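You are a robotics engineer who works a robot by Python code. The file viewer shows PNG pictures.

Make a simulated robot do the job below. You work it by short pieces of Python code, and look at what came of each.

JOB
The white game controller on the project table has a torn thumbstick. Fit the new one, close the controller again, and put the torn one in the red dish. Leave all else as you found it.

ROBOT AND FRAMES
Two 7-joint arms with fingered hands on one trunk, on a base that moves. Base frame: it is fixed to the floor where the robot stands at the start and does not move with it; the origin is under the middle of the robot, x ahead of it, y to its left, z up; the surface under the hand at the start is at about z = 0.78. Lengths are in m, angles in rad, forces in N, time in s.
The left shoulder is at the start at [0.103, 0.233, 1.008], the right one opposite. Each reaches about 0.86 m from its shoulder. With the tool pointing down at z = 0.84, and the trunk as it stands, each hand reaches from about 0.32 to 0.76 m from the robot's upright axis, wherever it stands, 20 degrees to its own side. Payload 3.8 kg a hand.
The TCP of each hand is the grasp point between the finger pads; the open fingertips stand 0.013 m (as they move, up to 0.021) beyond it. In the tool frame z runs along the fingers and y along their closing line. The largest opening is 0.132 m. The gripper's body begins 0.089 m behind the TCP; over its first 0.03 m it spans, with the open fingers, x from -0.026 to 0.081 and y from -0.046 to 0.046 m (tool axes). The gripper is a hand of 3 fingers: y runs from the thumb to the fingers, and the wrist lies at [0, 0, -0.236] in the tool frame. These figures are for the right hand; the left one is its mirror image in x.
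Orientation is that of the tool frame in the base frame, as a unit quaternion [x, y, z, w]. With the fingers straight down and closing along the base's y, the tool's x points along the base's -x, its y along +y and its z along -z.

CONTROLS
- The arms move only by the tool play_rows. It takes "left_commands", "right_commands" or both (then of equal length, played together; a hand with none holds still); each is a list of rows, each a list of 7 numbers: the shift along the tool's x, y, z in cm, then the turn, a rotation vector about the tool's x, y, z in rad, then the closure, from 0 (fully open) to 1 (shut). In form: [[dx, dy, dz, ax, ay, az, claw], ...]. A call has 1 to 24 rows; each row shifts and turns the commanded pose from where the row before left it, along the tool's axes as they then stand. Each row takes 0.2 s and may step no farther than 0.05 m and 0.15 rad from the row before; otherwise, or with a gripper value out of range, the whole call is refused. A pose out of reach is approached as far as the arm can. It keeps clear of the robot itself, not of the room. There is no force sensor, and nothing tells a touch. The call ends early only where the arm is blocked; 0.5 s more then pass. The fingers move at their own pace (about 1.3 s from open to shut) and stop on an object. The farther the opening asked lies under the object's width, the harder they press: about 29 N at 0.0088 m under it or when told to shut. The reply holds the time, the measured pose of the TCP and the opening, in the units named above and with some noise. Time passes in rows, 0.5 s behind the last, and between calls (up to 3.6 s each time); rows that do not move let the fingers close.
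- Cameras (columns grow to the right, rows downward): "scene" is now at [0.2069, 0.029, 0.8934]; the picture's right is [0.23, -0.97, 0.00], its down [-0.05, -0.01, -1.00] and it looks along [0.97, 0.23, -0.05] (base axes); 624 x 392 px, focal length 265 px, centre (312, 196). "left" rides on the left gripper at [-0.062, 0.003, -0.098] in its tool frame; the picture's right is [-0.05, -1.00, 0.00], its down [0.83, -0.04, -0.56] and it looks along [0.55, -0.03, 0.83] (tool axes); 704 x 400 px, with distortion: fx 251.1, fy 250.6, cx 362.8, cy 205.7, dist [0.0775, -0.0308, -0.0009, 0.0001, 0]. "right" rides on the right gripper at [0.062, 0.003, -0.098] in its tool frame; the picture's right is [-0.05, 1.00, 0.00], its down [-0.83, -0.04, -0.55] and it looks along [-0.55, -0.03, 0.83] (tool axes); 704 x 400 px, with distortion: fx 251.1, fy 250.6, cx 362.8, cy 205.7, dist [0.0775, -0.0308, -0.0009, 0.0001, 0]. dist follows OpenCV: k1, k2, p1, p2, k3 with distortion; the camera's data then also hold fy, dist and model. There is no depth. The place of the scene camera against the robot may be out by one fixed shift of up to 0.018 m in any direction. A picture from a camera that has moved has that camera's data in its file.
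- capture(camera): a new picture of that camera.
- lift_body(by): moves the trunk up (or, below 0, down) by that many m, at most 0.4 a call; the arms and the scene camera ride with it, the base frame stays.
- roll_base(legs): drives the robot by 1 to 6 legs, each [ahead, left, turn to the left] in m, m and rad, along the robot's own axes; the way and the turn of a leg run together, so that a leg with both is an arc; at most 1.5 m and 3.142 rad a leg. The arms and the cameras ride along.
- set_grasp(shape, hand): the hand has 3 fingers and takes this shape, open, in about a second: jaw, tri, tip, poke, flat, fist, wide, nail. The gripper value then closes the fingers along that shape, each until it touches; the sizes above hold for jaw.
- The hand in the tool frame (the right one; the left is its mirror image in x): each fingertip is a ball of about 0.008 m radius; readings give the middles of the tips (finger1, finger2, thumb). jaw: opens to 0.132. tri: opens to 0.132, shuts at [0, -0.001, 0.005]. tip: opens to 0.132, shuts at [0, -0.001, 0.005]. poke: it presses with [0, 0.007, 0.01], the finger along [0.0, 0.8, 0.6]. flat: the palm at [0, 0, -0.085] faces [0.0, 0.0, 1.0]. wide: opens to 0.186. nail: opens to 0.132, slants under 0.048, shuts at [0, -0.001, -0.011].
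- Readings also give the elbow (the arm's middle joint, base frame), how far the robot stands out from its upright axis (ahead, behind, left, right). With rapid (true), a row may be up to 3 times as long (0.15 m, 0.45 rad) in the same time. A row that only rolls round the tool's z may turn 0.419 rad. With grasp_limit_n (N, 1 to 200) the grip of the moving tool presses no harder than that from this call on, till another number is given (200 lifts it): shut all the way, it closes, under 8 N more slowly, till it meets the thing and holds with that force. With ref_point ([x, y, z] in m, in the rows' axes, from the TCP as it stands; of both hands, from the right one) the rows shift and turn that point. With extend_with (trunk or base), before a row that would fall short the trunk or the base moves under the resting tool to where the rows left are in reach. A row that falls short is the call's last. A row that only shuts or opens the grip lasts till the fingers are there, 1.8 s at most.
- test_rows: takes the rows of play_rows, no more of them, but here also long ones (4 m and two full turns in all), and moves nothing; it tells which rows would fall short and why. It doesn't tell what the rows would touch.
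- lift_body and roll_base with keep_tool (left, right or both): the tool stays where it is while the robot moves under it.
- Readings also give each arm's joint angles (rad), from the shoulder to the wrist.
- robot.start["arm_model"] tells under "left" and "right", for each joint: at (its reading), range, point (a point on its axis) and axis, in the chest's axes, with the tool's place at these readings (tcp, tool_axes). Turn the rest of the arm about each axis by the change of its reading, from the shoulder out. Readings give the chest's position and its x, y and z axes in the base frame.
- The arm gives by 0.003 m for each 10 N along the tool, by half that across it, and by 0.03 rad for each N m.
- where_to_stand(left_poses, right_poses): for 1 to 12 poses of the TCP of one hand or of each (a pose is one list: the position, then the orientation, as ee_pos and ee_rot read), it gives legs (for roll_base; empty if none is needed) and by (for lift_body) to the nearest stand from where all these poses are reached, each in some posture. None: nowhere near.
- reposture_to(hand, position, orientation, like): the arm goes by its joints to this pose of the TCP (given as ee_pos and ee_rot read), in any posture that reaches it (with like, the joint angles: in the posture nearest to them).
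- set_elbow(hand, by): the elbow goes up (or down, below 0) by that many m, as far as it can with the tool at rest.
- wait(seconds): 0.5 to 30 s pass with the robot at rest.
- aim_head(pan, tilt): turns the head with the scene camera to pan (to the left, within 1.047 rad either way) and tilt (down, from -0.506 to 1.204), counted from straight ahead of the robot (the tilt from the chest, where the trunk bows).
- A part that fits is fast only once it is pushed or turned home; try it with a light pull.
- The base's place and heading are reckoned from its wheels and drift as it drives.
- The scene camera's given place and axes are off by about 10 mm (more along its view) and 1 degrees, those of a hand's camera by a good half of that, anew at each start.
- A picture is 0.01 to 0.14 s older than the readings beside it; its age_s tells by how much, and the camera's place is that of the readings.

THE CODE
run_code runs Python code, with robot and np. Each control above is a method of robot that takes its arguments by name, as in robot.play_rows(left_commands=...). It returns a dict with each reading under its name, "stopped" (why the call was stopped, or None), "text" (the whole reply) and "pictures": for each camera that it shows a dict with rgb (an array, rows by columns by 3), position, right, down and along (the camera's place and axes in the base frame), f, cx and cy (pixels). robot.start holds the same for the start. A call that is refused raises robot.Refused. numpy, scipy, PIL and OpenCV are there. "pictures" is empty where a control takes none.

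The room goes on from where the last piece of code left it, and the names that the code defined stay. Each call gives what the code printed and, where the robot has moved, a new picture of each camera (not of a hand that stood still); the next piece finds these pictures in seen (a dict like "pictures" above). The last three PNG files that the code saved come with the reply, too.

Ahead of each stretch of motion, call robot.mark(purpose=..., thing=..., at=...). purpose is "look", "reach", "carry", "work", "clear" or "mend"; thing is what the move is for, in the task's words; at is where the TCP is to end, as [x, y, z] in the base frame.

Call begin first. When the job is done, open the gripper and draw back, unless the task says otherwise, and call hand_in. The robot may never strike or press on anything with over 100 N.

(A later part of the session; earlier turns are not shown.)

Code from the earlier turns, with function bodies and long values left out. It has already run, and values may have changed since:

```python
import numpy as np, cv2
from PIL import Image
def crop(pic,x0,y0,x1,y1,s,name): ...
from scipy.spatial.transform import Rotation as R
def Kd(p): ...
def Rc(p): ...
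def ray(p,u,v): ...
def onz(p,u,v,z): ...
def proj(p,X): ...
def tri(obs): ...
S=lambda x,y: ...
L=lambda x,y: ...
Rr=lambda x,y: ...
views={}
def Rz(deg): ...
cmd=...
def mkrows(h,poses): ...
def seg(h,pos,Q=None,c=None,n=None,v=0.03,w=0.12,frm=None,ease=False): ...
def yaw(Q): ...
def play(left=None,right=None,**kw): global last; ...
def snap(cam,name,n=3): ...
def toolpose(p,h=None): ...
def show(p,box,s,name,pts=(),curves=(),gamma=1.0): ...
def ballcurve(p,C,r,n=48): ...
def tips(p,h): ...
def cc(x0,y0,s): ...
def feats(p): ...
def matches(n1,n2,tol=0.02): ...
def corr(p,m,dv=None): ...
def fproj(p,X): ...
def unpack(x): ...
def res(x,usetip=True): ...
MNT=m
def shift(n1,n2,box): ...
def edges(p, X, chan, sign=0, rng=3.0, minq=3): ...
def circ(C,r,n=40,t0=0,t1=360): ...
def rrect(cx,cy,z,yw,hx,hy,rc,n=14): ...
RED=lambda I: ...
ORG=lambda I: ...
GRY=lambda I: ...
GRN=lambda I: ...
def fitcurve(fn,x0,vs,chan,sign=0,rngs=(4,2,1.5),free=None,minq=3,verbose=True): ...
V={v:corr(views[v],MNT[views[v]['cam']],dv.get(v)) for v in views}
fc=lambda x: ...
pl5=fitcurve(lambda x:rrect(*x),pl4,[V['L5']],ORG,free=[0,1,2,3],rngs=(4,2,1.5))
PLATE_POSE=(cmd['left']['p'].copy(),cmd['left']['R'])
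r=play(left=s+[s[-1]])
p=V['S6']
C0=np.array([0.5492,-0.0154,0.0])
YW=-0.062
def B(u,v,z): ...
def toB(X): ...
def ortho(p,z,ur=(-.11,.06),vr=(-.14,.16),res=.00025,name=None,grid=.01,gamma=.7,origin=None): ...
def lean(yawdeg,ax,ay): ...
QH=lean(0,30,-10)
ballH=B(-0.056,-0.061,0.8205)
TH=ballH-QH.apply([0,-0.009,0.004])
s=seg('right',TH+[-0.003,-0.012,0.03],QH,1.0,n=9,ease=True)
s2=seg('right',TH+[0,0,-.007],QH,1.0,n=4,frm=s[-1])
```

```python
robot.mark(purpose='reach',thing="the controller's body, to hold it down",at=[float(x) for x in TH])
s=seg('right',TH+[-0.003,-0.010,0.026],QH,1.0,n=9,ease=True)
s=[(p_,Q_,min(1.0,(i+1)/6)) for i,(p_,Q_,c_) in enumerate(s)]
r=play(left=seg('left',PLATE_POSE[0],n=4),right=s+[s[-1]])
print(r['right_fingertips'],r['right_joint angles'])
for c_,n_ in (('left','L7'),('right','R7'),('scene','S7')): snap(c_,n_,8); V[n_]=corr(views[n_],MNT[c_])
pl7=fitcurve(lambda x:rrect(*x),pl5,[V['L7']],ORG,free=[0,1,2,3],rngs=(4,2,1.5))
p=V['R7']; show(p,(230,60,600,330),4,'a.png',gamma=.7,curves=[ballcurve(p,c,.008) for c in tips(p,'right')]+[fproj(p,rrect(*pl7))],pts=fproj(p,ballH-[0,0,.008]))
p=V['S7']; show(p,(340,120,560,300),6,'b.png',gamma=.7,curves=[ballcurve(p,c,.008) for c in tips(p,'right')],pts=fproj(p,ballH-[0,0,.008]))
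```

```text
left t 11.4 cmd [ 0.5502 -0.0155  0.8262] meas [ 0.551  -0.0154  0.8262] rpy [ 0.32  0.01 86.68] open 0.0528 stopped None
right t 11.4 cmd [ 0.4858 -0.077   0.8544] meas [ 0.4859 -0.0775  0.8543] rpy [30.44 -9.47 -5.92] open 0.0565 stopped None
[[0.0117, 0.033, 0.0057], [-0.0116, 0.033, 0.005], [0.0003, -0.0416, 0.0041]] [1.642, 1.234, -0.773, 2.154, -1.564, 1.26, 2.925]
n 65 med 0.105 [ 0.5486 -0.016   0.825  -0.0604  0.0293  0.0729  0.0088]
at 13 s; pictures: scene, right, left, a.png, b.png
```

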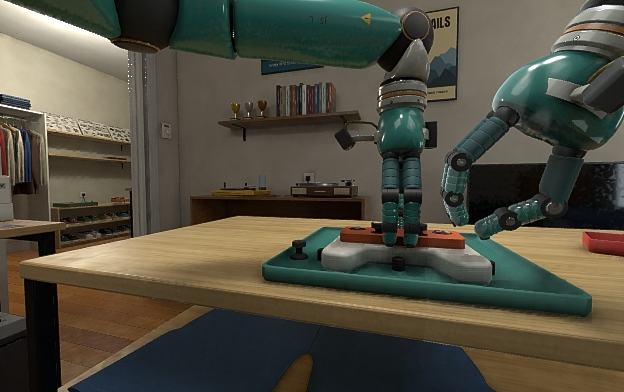

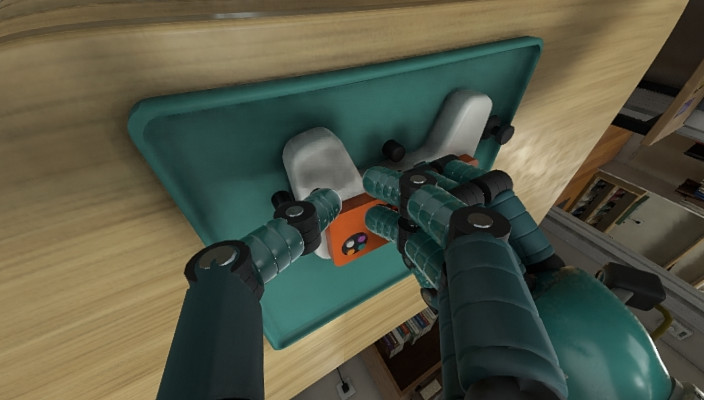

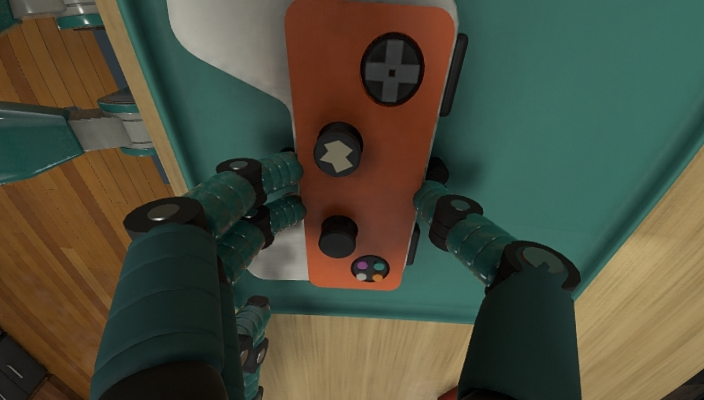

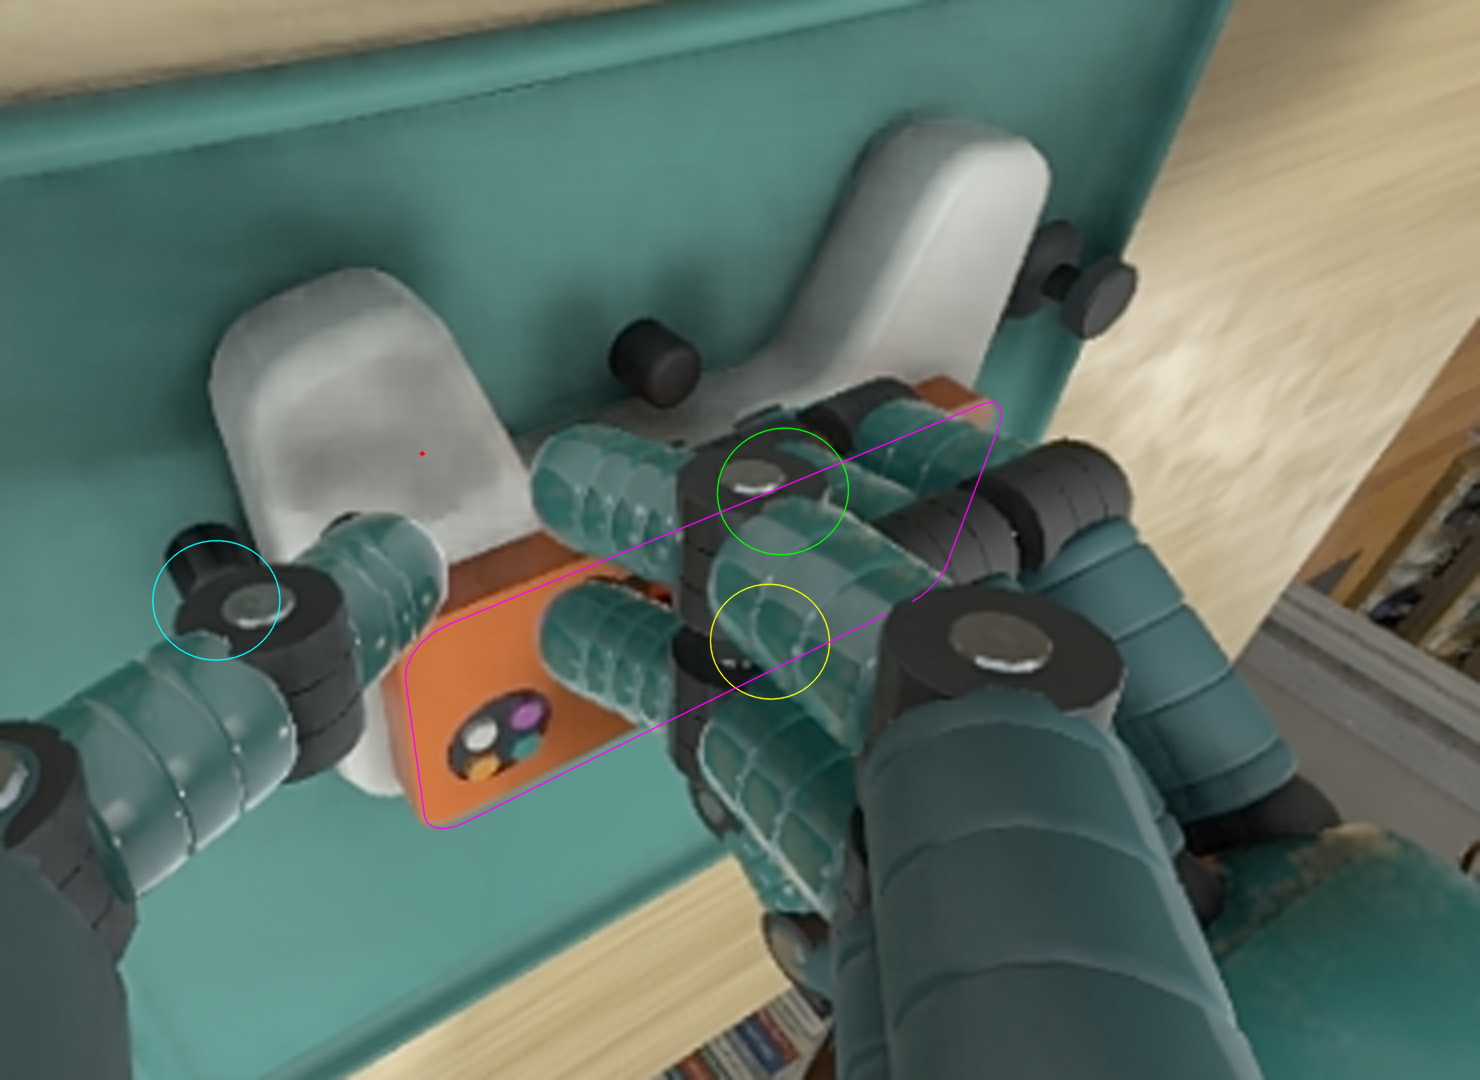

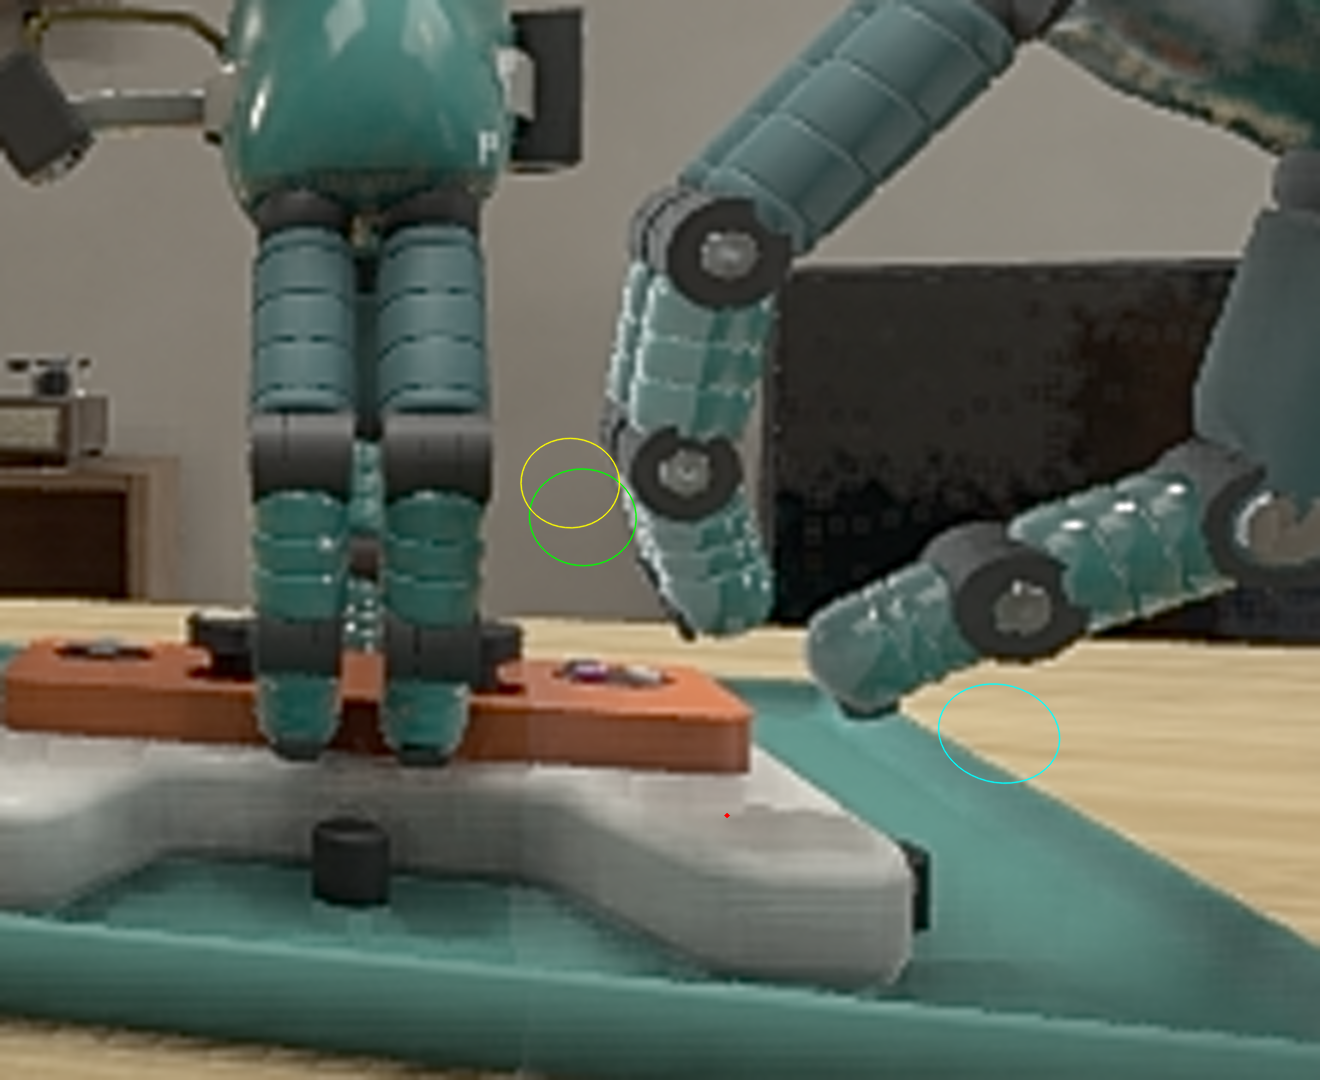

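```python
robot.mark(purpose='work',thing="the controller's body, to hold it down",at=[float(x) for x in TH])
s=seg('right',TH+[0,0,0.003],n=3)
s+=seg('right',TH+[0,0,-0.006],n=3,frm=s[-1])
r=play(right=s+[s[-1]])
print(r['right_fingertips'],r['right_joint angles'],r['left_ee_pos'])
for c_,n_ in (('left','L8'),('right','R8'),('scene','S8')): snap(c_,n_,6); V[n_]=corr(views[n_],MNT[c_])
print([toB(t) for t in tips(V['R8'],'right')])
p=V['R8']; show(p,(230,60,600,330),4,'a.png',gamma=.7,curves=[ballcurve(p,c,.008) for c in tips(p,'right')]+[fproj(p,rrect(*pl7))],pts=fproj(p,ballH-[0,0,.008]))
p=V['S8']; show(p,(340,120,560,300),6,'b.png',gamma=.7,curves=[ballcurve(p,c,.008) for c in tips(p,'right')],pts=fproj(p,ballH-[0,0,.008]))
```

```text
right t 15.0 cmd [ 0.4888 -0.067   0.8224] meas [ 0.4899 -0.066   0.8251] rpy [30.79 -9.52 -6.08] open 0.0001 stopped None
[[0.0113, 0.0006, 0.0047], [-0.0107, -0.0002, 0.0043], [-0.0001, -0.0031, 0.0018]] [1.6, 1.189, -0.813, 2.145, -1.646, 1.223, 2.93] [0.551, -0.0152, 0.8261]
[array([-0.0664, -0.0508,  0.8196]), array([-0.0448, -0.0526,  0.8231]), array([-0.0555, -0.0559,  0.822 ])]
at 15 s; pictures: scene, right, a.png, b.png
```

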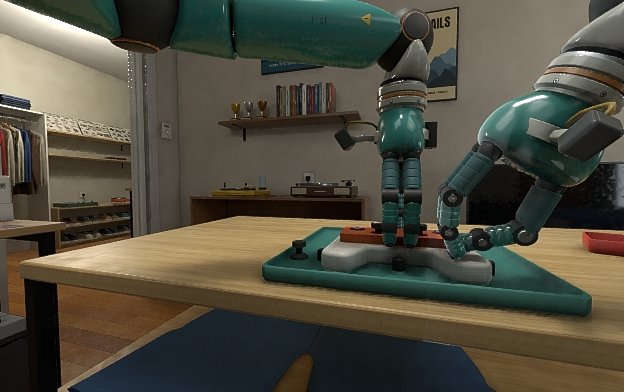

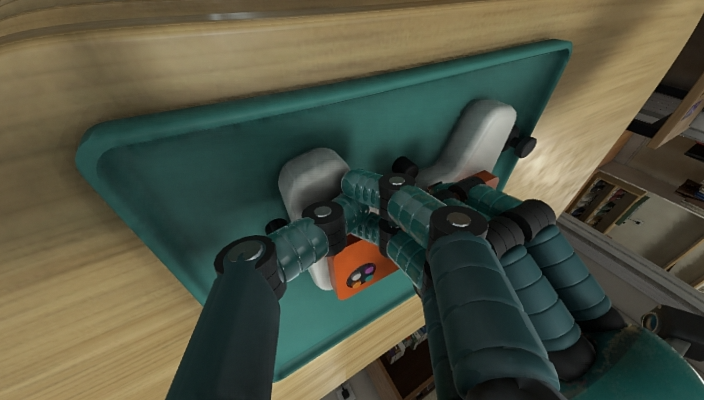

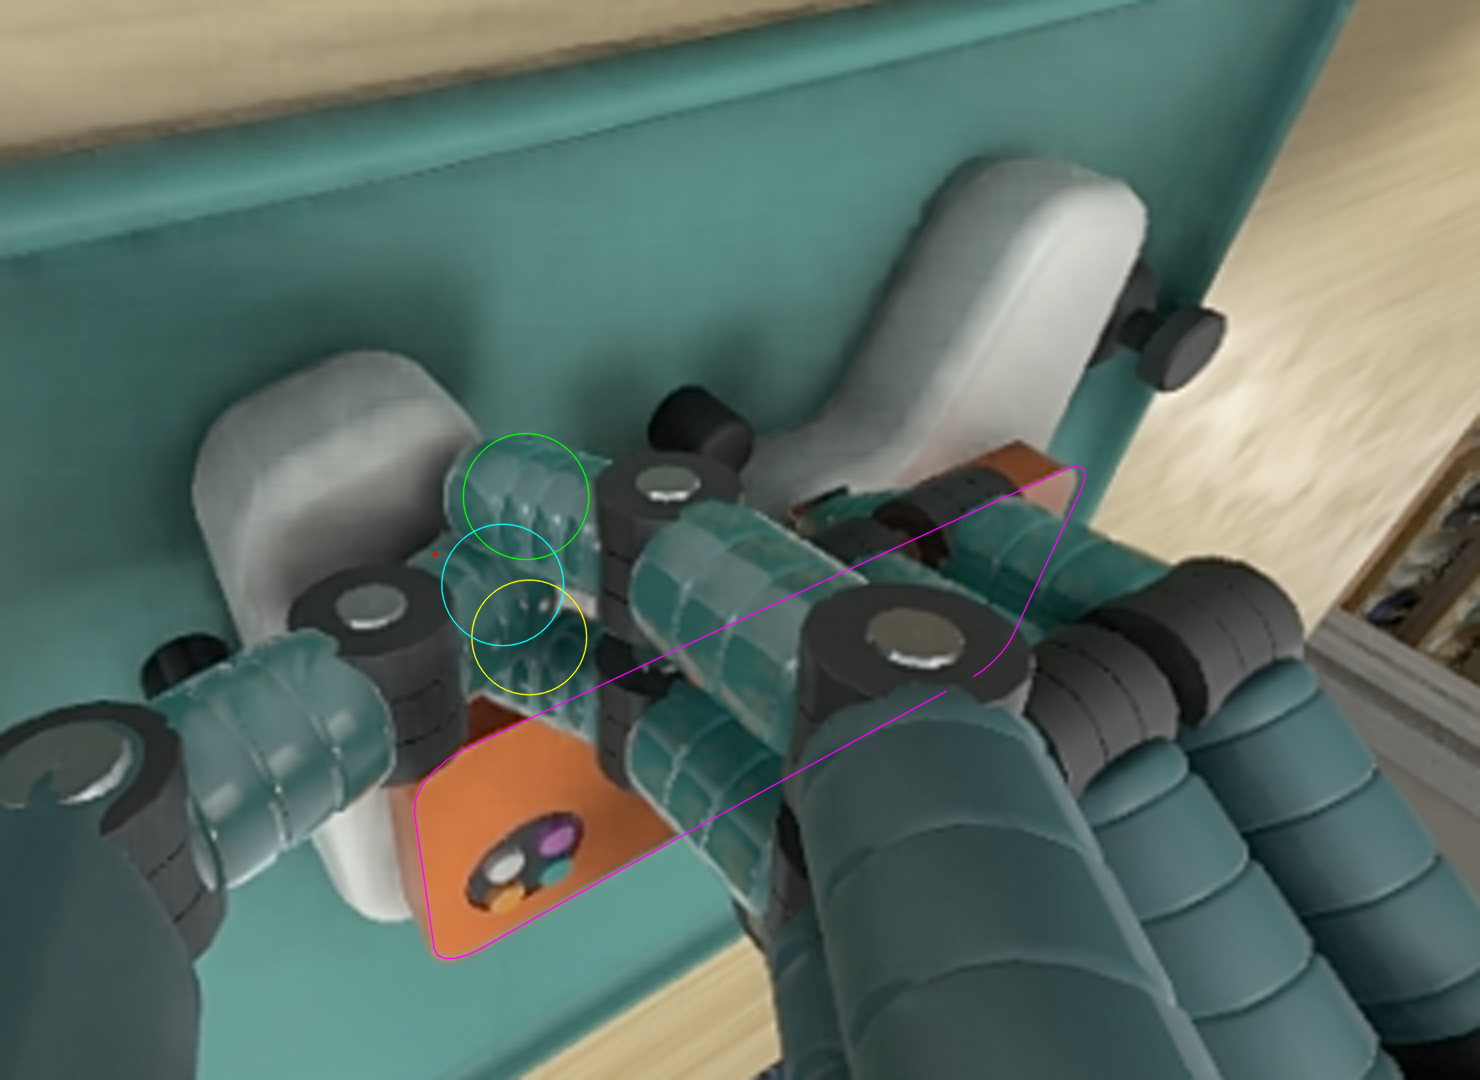

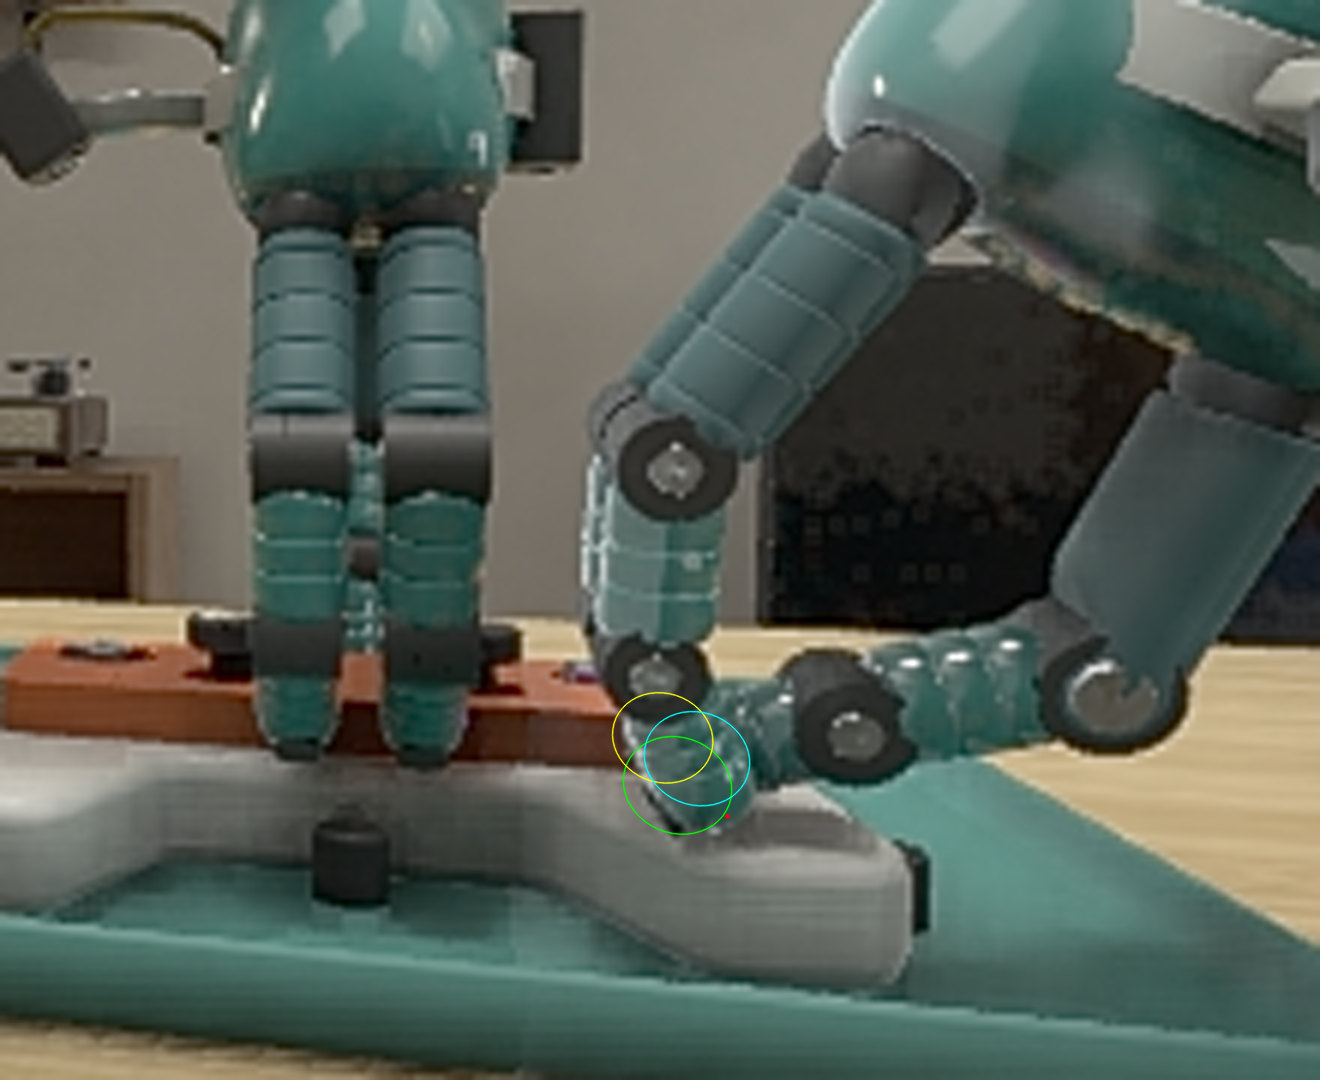

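```python
robot.mark(purpose='work',thing="the controller's faceplate",at=[0.5494,-0.0156,0.865])
sr=seg('right',TH+[0,0,-0.008],n=2)
sl=seg('left',PLATE_POSE[0],n=1)+seg('left',PLATE_POSE[0]+[0,0,0.006],n=4)
r=play(left=sl+[sl[-1]],right=sr)
print(r['right_fingertips'],r['left_fingertips'])
for c_,n_ in (('left','L9'),('right','R9'),('scene','S9')): snap(c_,n_,6); V[n_]=corr(views[n_],MNT[c_])
p=V['L9']; show(p,(200,0,530,300),4,'a.png',gamma=.7)
p=V['S9']; show(p,(310,170,510,300),7,'b.png',gamma=.7)
```

```text
left t 16.5 cmd [ 0.5502 -0.0155  0.8322] meas [ 0.551 -0.015  0.834] rpy [-0.08 -0.08 86.68] open 0.0523 stopped None
right t 16.5 cmd [ 0.4888 -0.067   0.8204] meas [ 0.4897 -0.067   0.8248] rpy [30.78 -9.55 -5.97] open 0.0001 stopped None
[[0.0118, 0.0019, 0.0048], [-0.0108, 0.001, 0.0052], [-0.0007, -0.0019, 0.001]] [[-0.0126, 0.034, 0.0045], [0.0122, 0.0331, 0.0052], [0.0002, -0.0358, 0.004]]
at 16 s; pictures: scene, left, a.png, b.png
```

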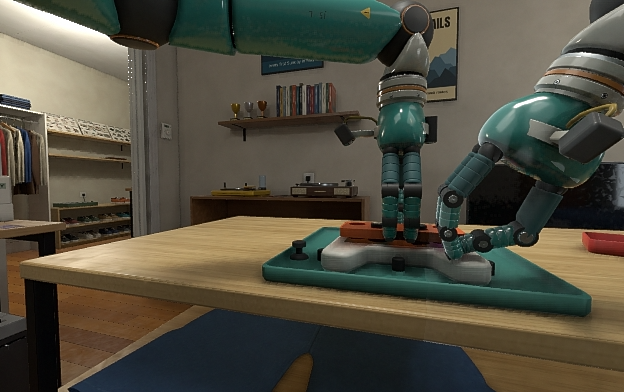

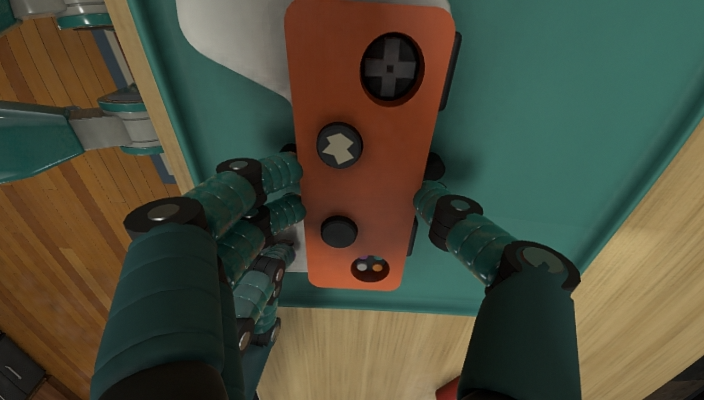

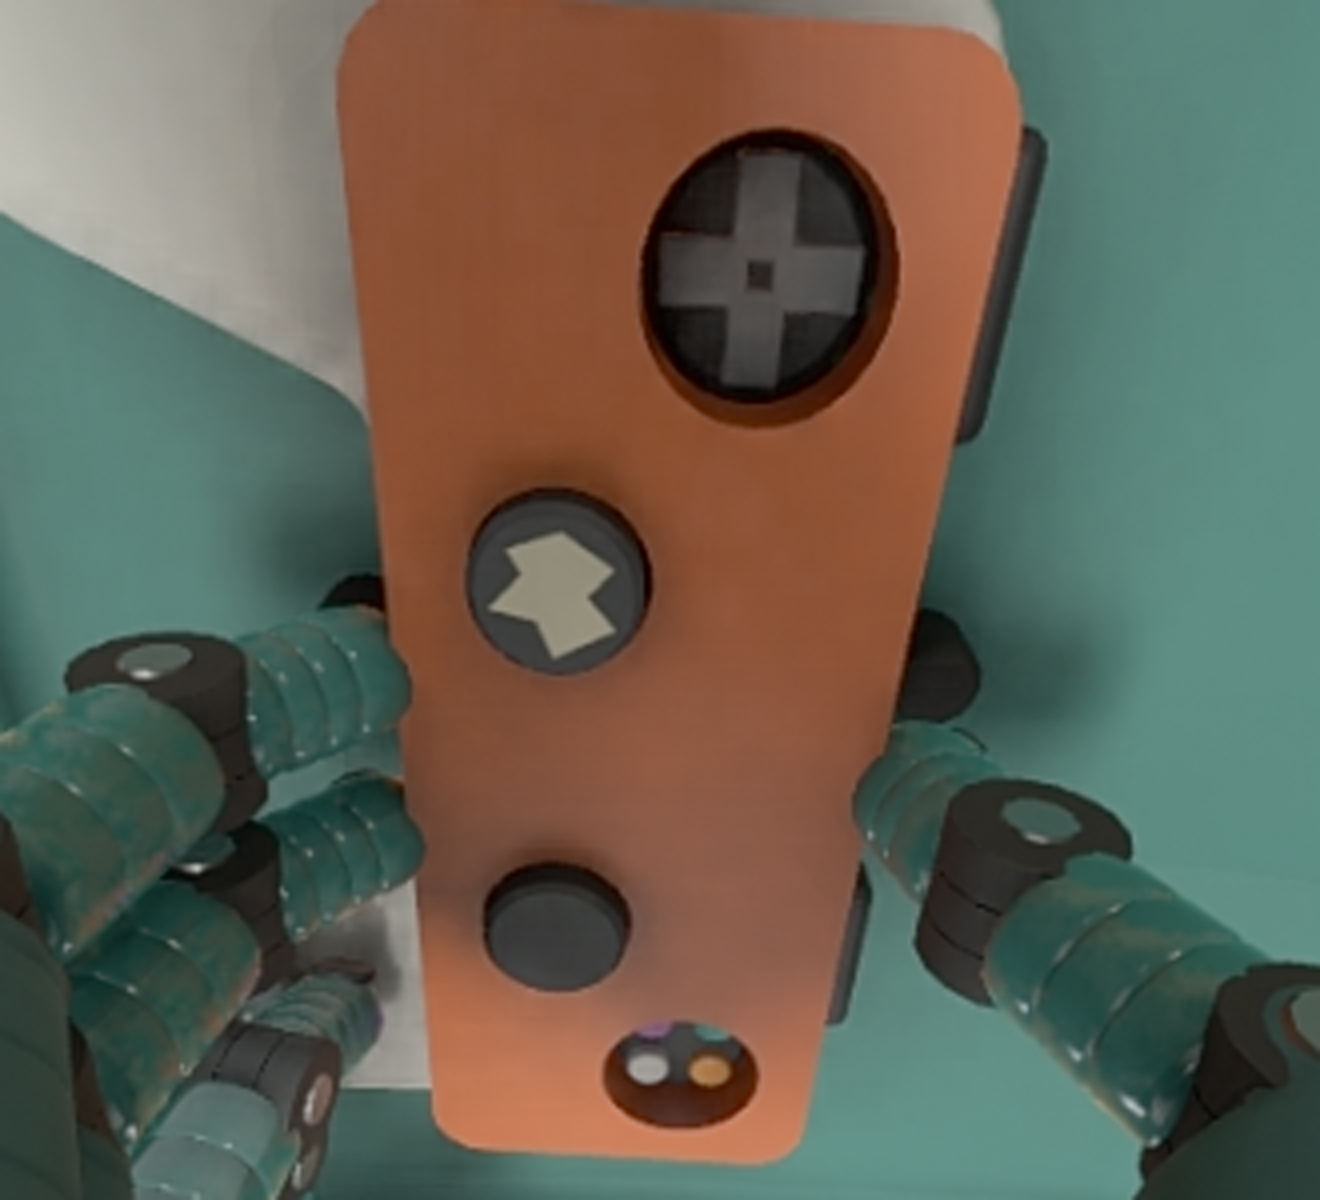

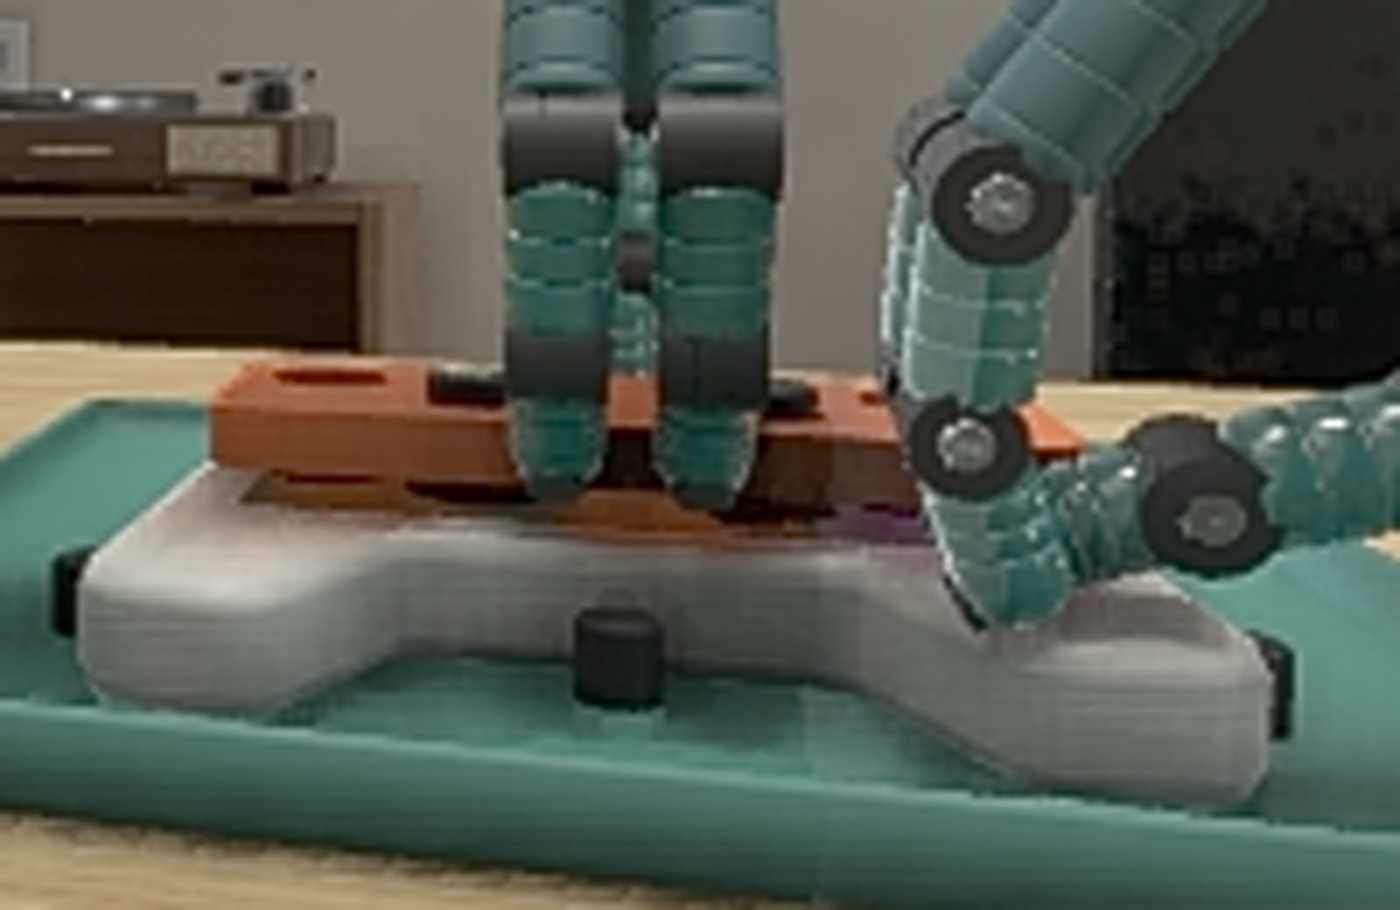

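```python
s=seg('left',PLATE_POSE[0]+[0,0,0.024],n=4)
s+=seg('left',PLATE_POSE[0]+[0,0,0.042],n=2,frm=s[-1])
r=play(left=s+[s[-1]])
for c_,n_ in (('left','L10'),('right','R10'),('scene','S10')): snap(c_,n_,8); V[n_]=corr(views[n_],MNT[c_])
pl10=fitcurve(lambda x:rrect(*x),pl5+[0,0,.043,0,0,0,0],[V['L10']],ORG,free=[0,1,2,3],rngs=(6,4,2,1.5))
p=V['R10']; show(p,(230,60,600,330),4,'a.png',gamma=.7)
p=V['S10']; show(p,(280,170,510,300),7,'b.png',gamma=.7)
# tray floor and stick sizes from earlier pictures
capN=fitcurve(fc,[.5284,.1116,.8076,.009],[V['L0'],V['L1']],GRY,rngs=(2,1.5,1),minq=1.5)
skN=fitcurve(lambda x:circ(x[:3],x[3],30,-40,150),[capN[0],capN[1],.786,.012],[V['L0'],V['L1']],GRN,rngs=(3,2,1.5),free=[2,3])
ims=[show(V[v],(int(u)-25,int(w)-25,int(u)+25,int(w)+25),10,None,curves=[fproj(V[v],fc(capN)),fproj(V[v],fc(skN))],gamma=.6) for v in('L0','L1','S2') for u,w in fproj(V[v],capN[:3]-[0,0,.01])]
Image.fromarray(np.hstack(ims)).save('c.png')
```

```text
left t 18.4 cmd [ 0.5502 -0.0155  0.8682] meas [ 0.5482 -0.0148  0.8681] rpy [ 0.   -0.16 86.68] open 0.0051 stopped None
n 20 med 0.14 [ 0.5519 -0.017   0.868  -0.059   0.0293  0.0729  0.0088]
n 78 med 0.182 [0.527  0.1102 0.8053 0.0096]
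n 59 med 0.201 [0.527  0.1102 0.7833 0.0132]
at 18 s; pictures: scene, left, a.png, b.png, c.png
```

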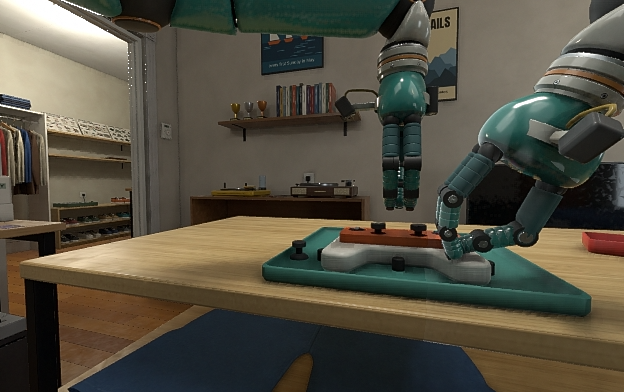

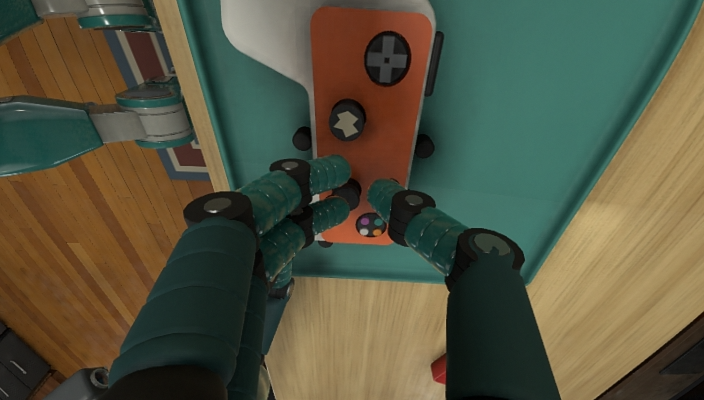

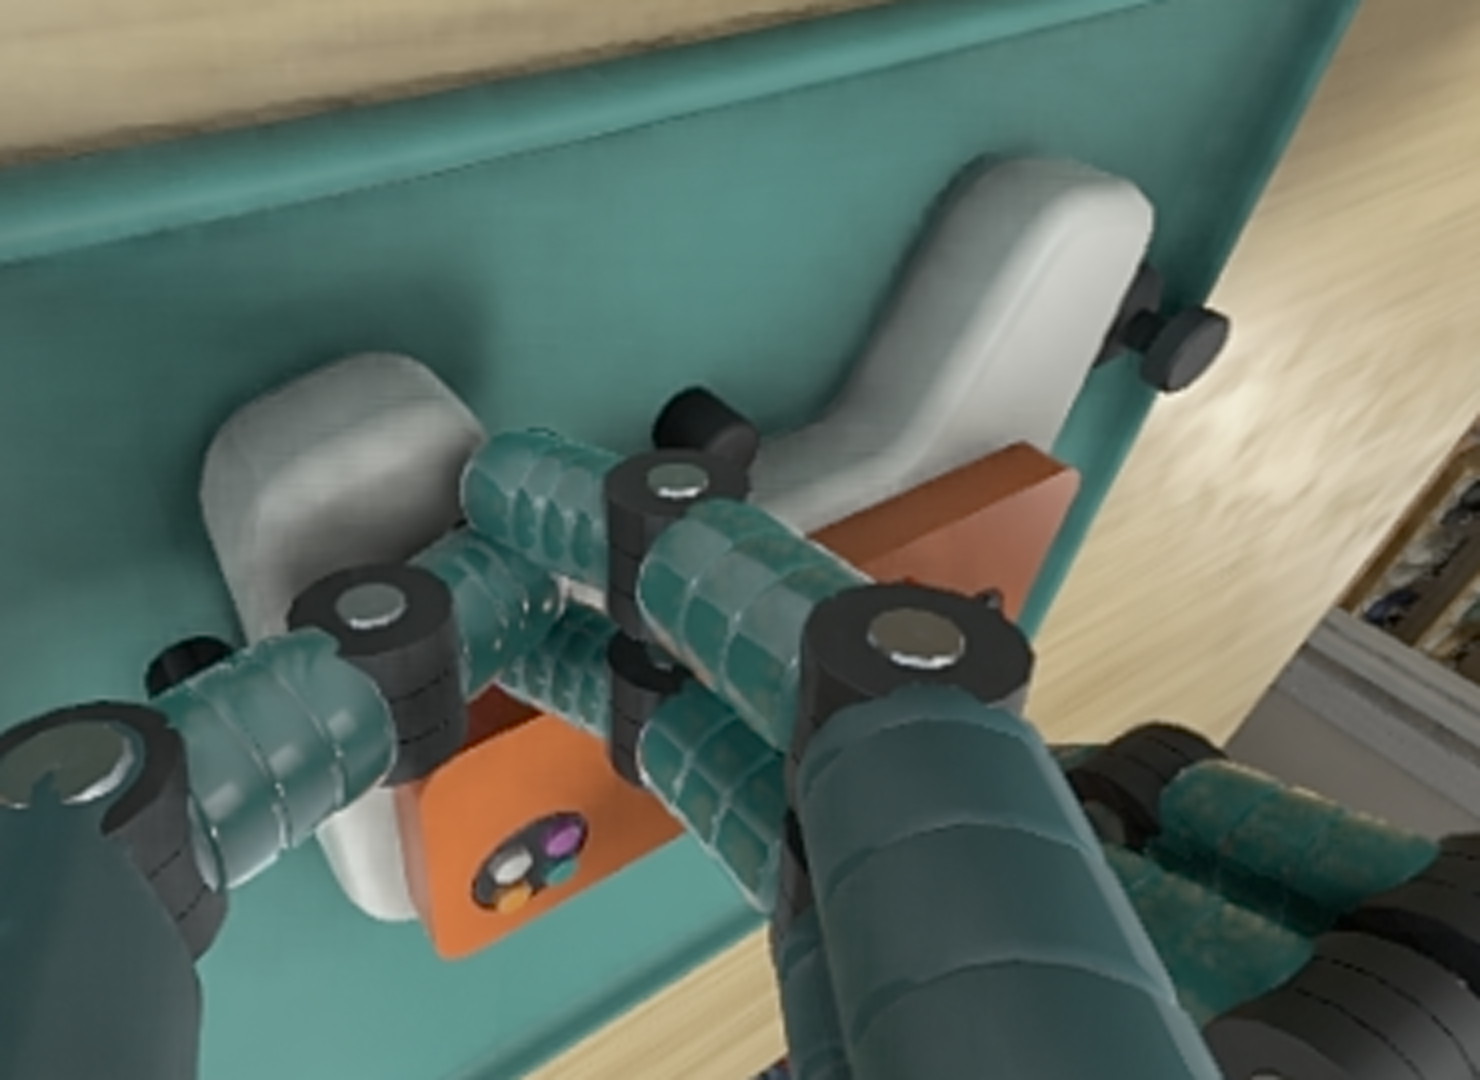

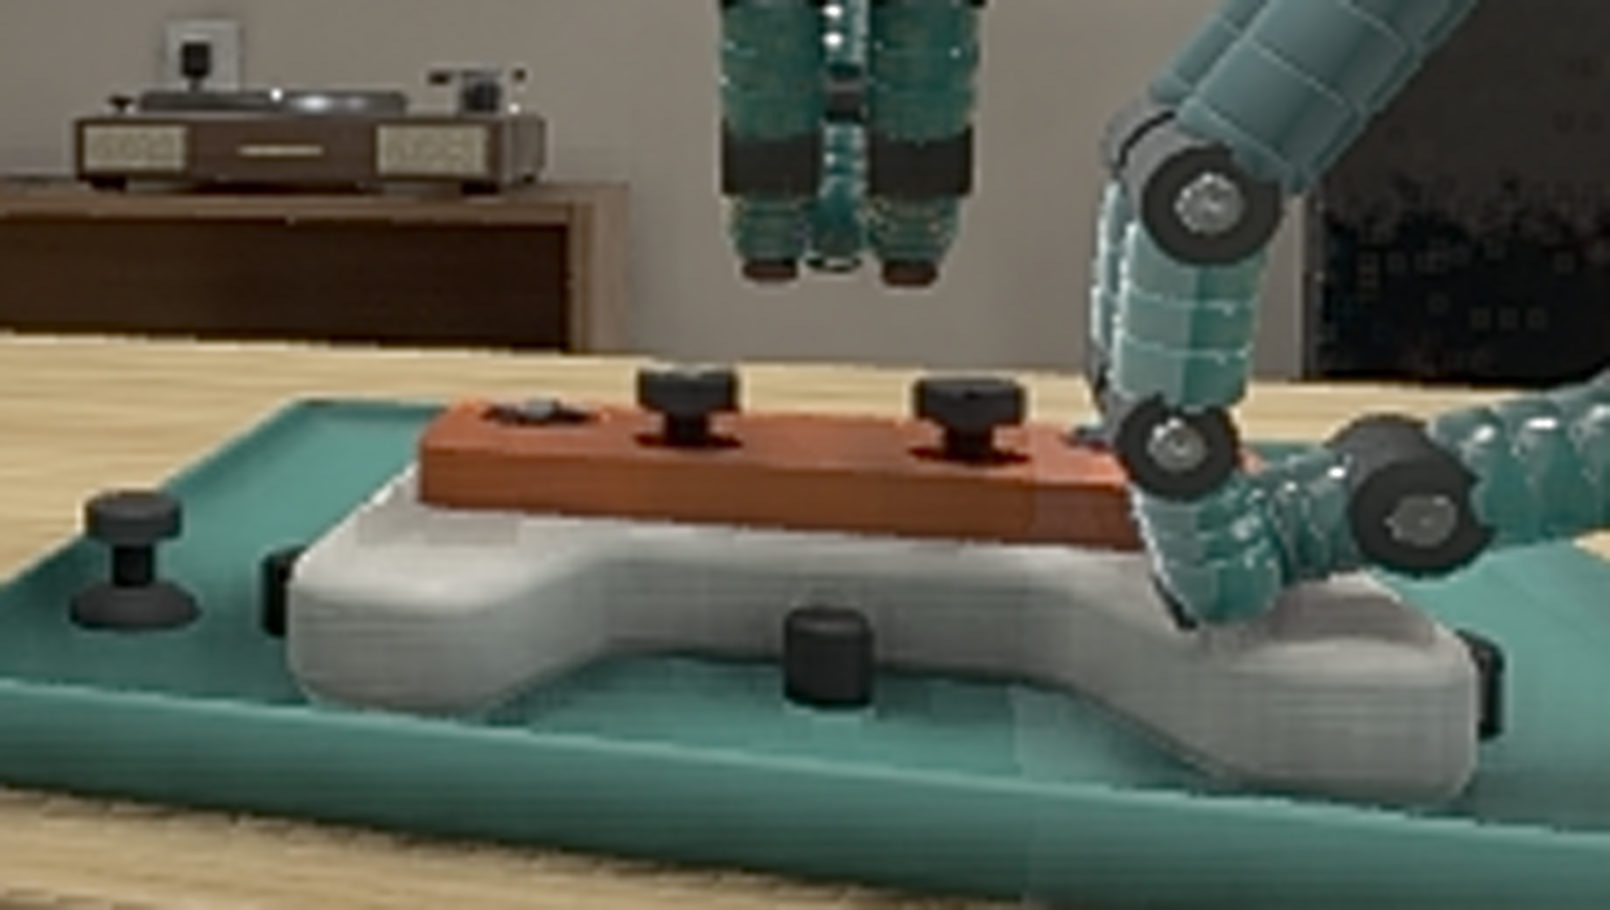

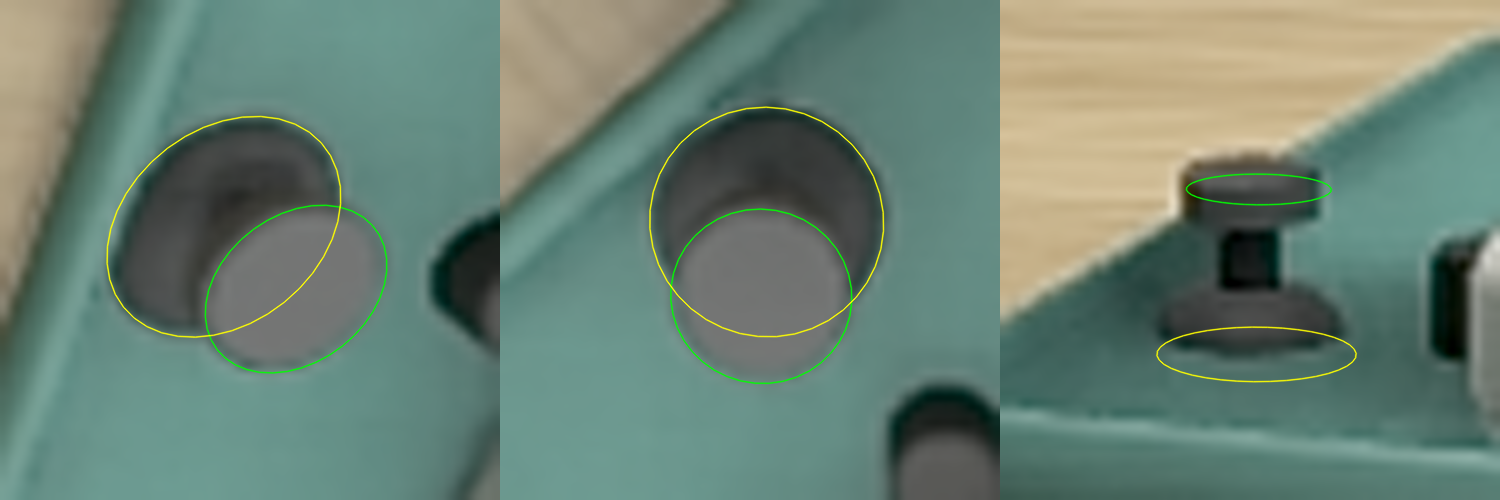

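```python
pl9=fitcurve(lambda x:rrect(*x),pl5+[0,0,.008,0,0,0,0],[V['L9']],ORG,free=[0,1,2,3],rngs=(6,4,2,1.5))
pl10=fitcurve(lambda x:rrect(*x),pl5,[V['L10']],ORG,free=[0,1,2,3],rngs=(6,4,2,1.5))
def zoom(p,X,half,s,curves=(),gamma=.5,gain=1):
    u,w=fproj(p,X)[0]; q=dict(p); q['rgb']=p['rgb']*gain
    return show(q,(int(u)-half,int(w)-half,int(u)+half,int(w)+half),s,None,curves=[fproj(p,c) for c in curves],gamma=gamma)
T0=np.array([.5408,.0095,.832]);G0=np.array([.5381,-.0383,.832])
rows=[np.hstack([zoom(V[v],X,34,7,gain=1.5) for v in('L5','L6','L9')]) for X in (T0,G0)]
Image.fromarray(np.vstack(rows)).save('a.png')
rows=[zoom(V[v],X,20,16,gain=1.3,gamma=.6) for v,X in(('S9',T0),('S10',T0))]
Image.fromarray(np.hstack(rows)).save('b.png')
show(V['R9'],(300,120,560,320),5,'c.png',gamma=.7)
```

```text
n 65 med 0.191 [ 0.5484 -0.0151  0.833  -0.0604  0.0293  0.0729  0.0088]
n 69 med 0.098 [ 0.5485 -0.0142  0.8236 -0.0584  0.0293  0.0729  0.0088]
at 18 s; pictures: a.png, b.png, c.png
```

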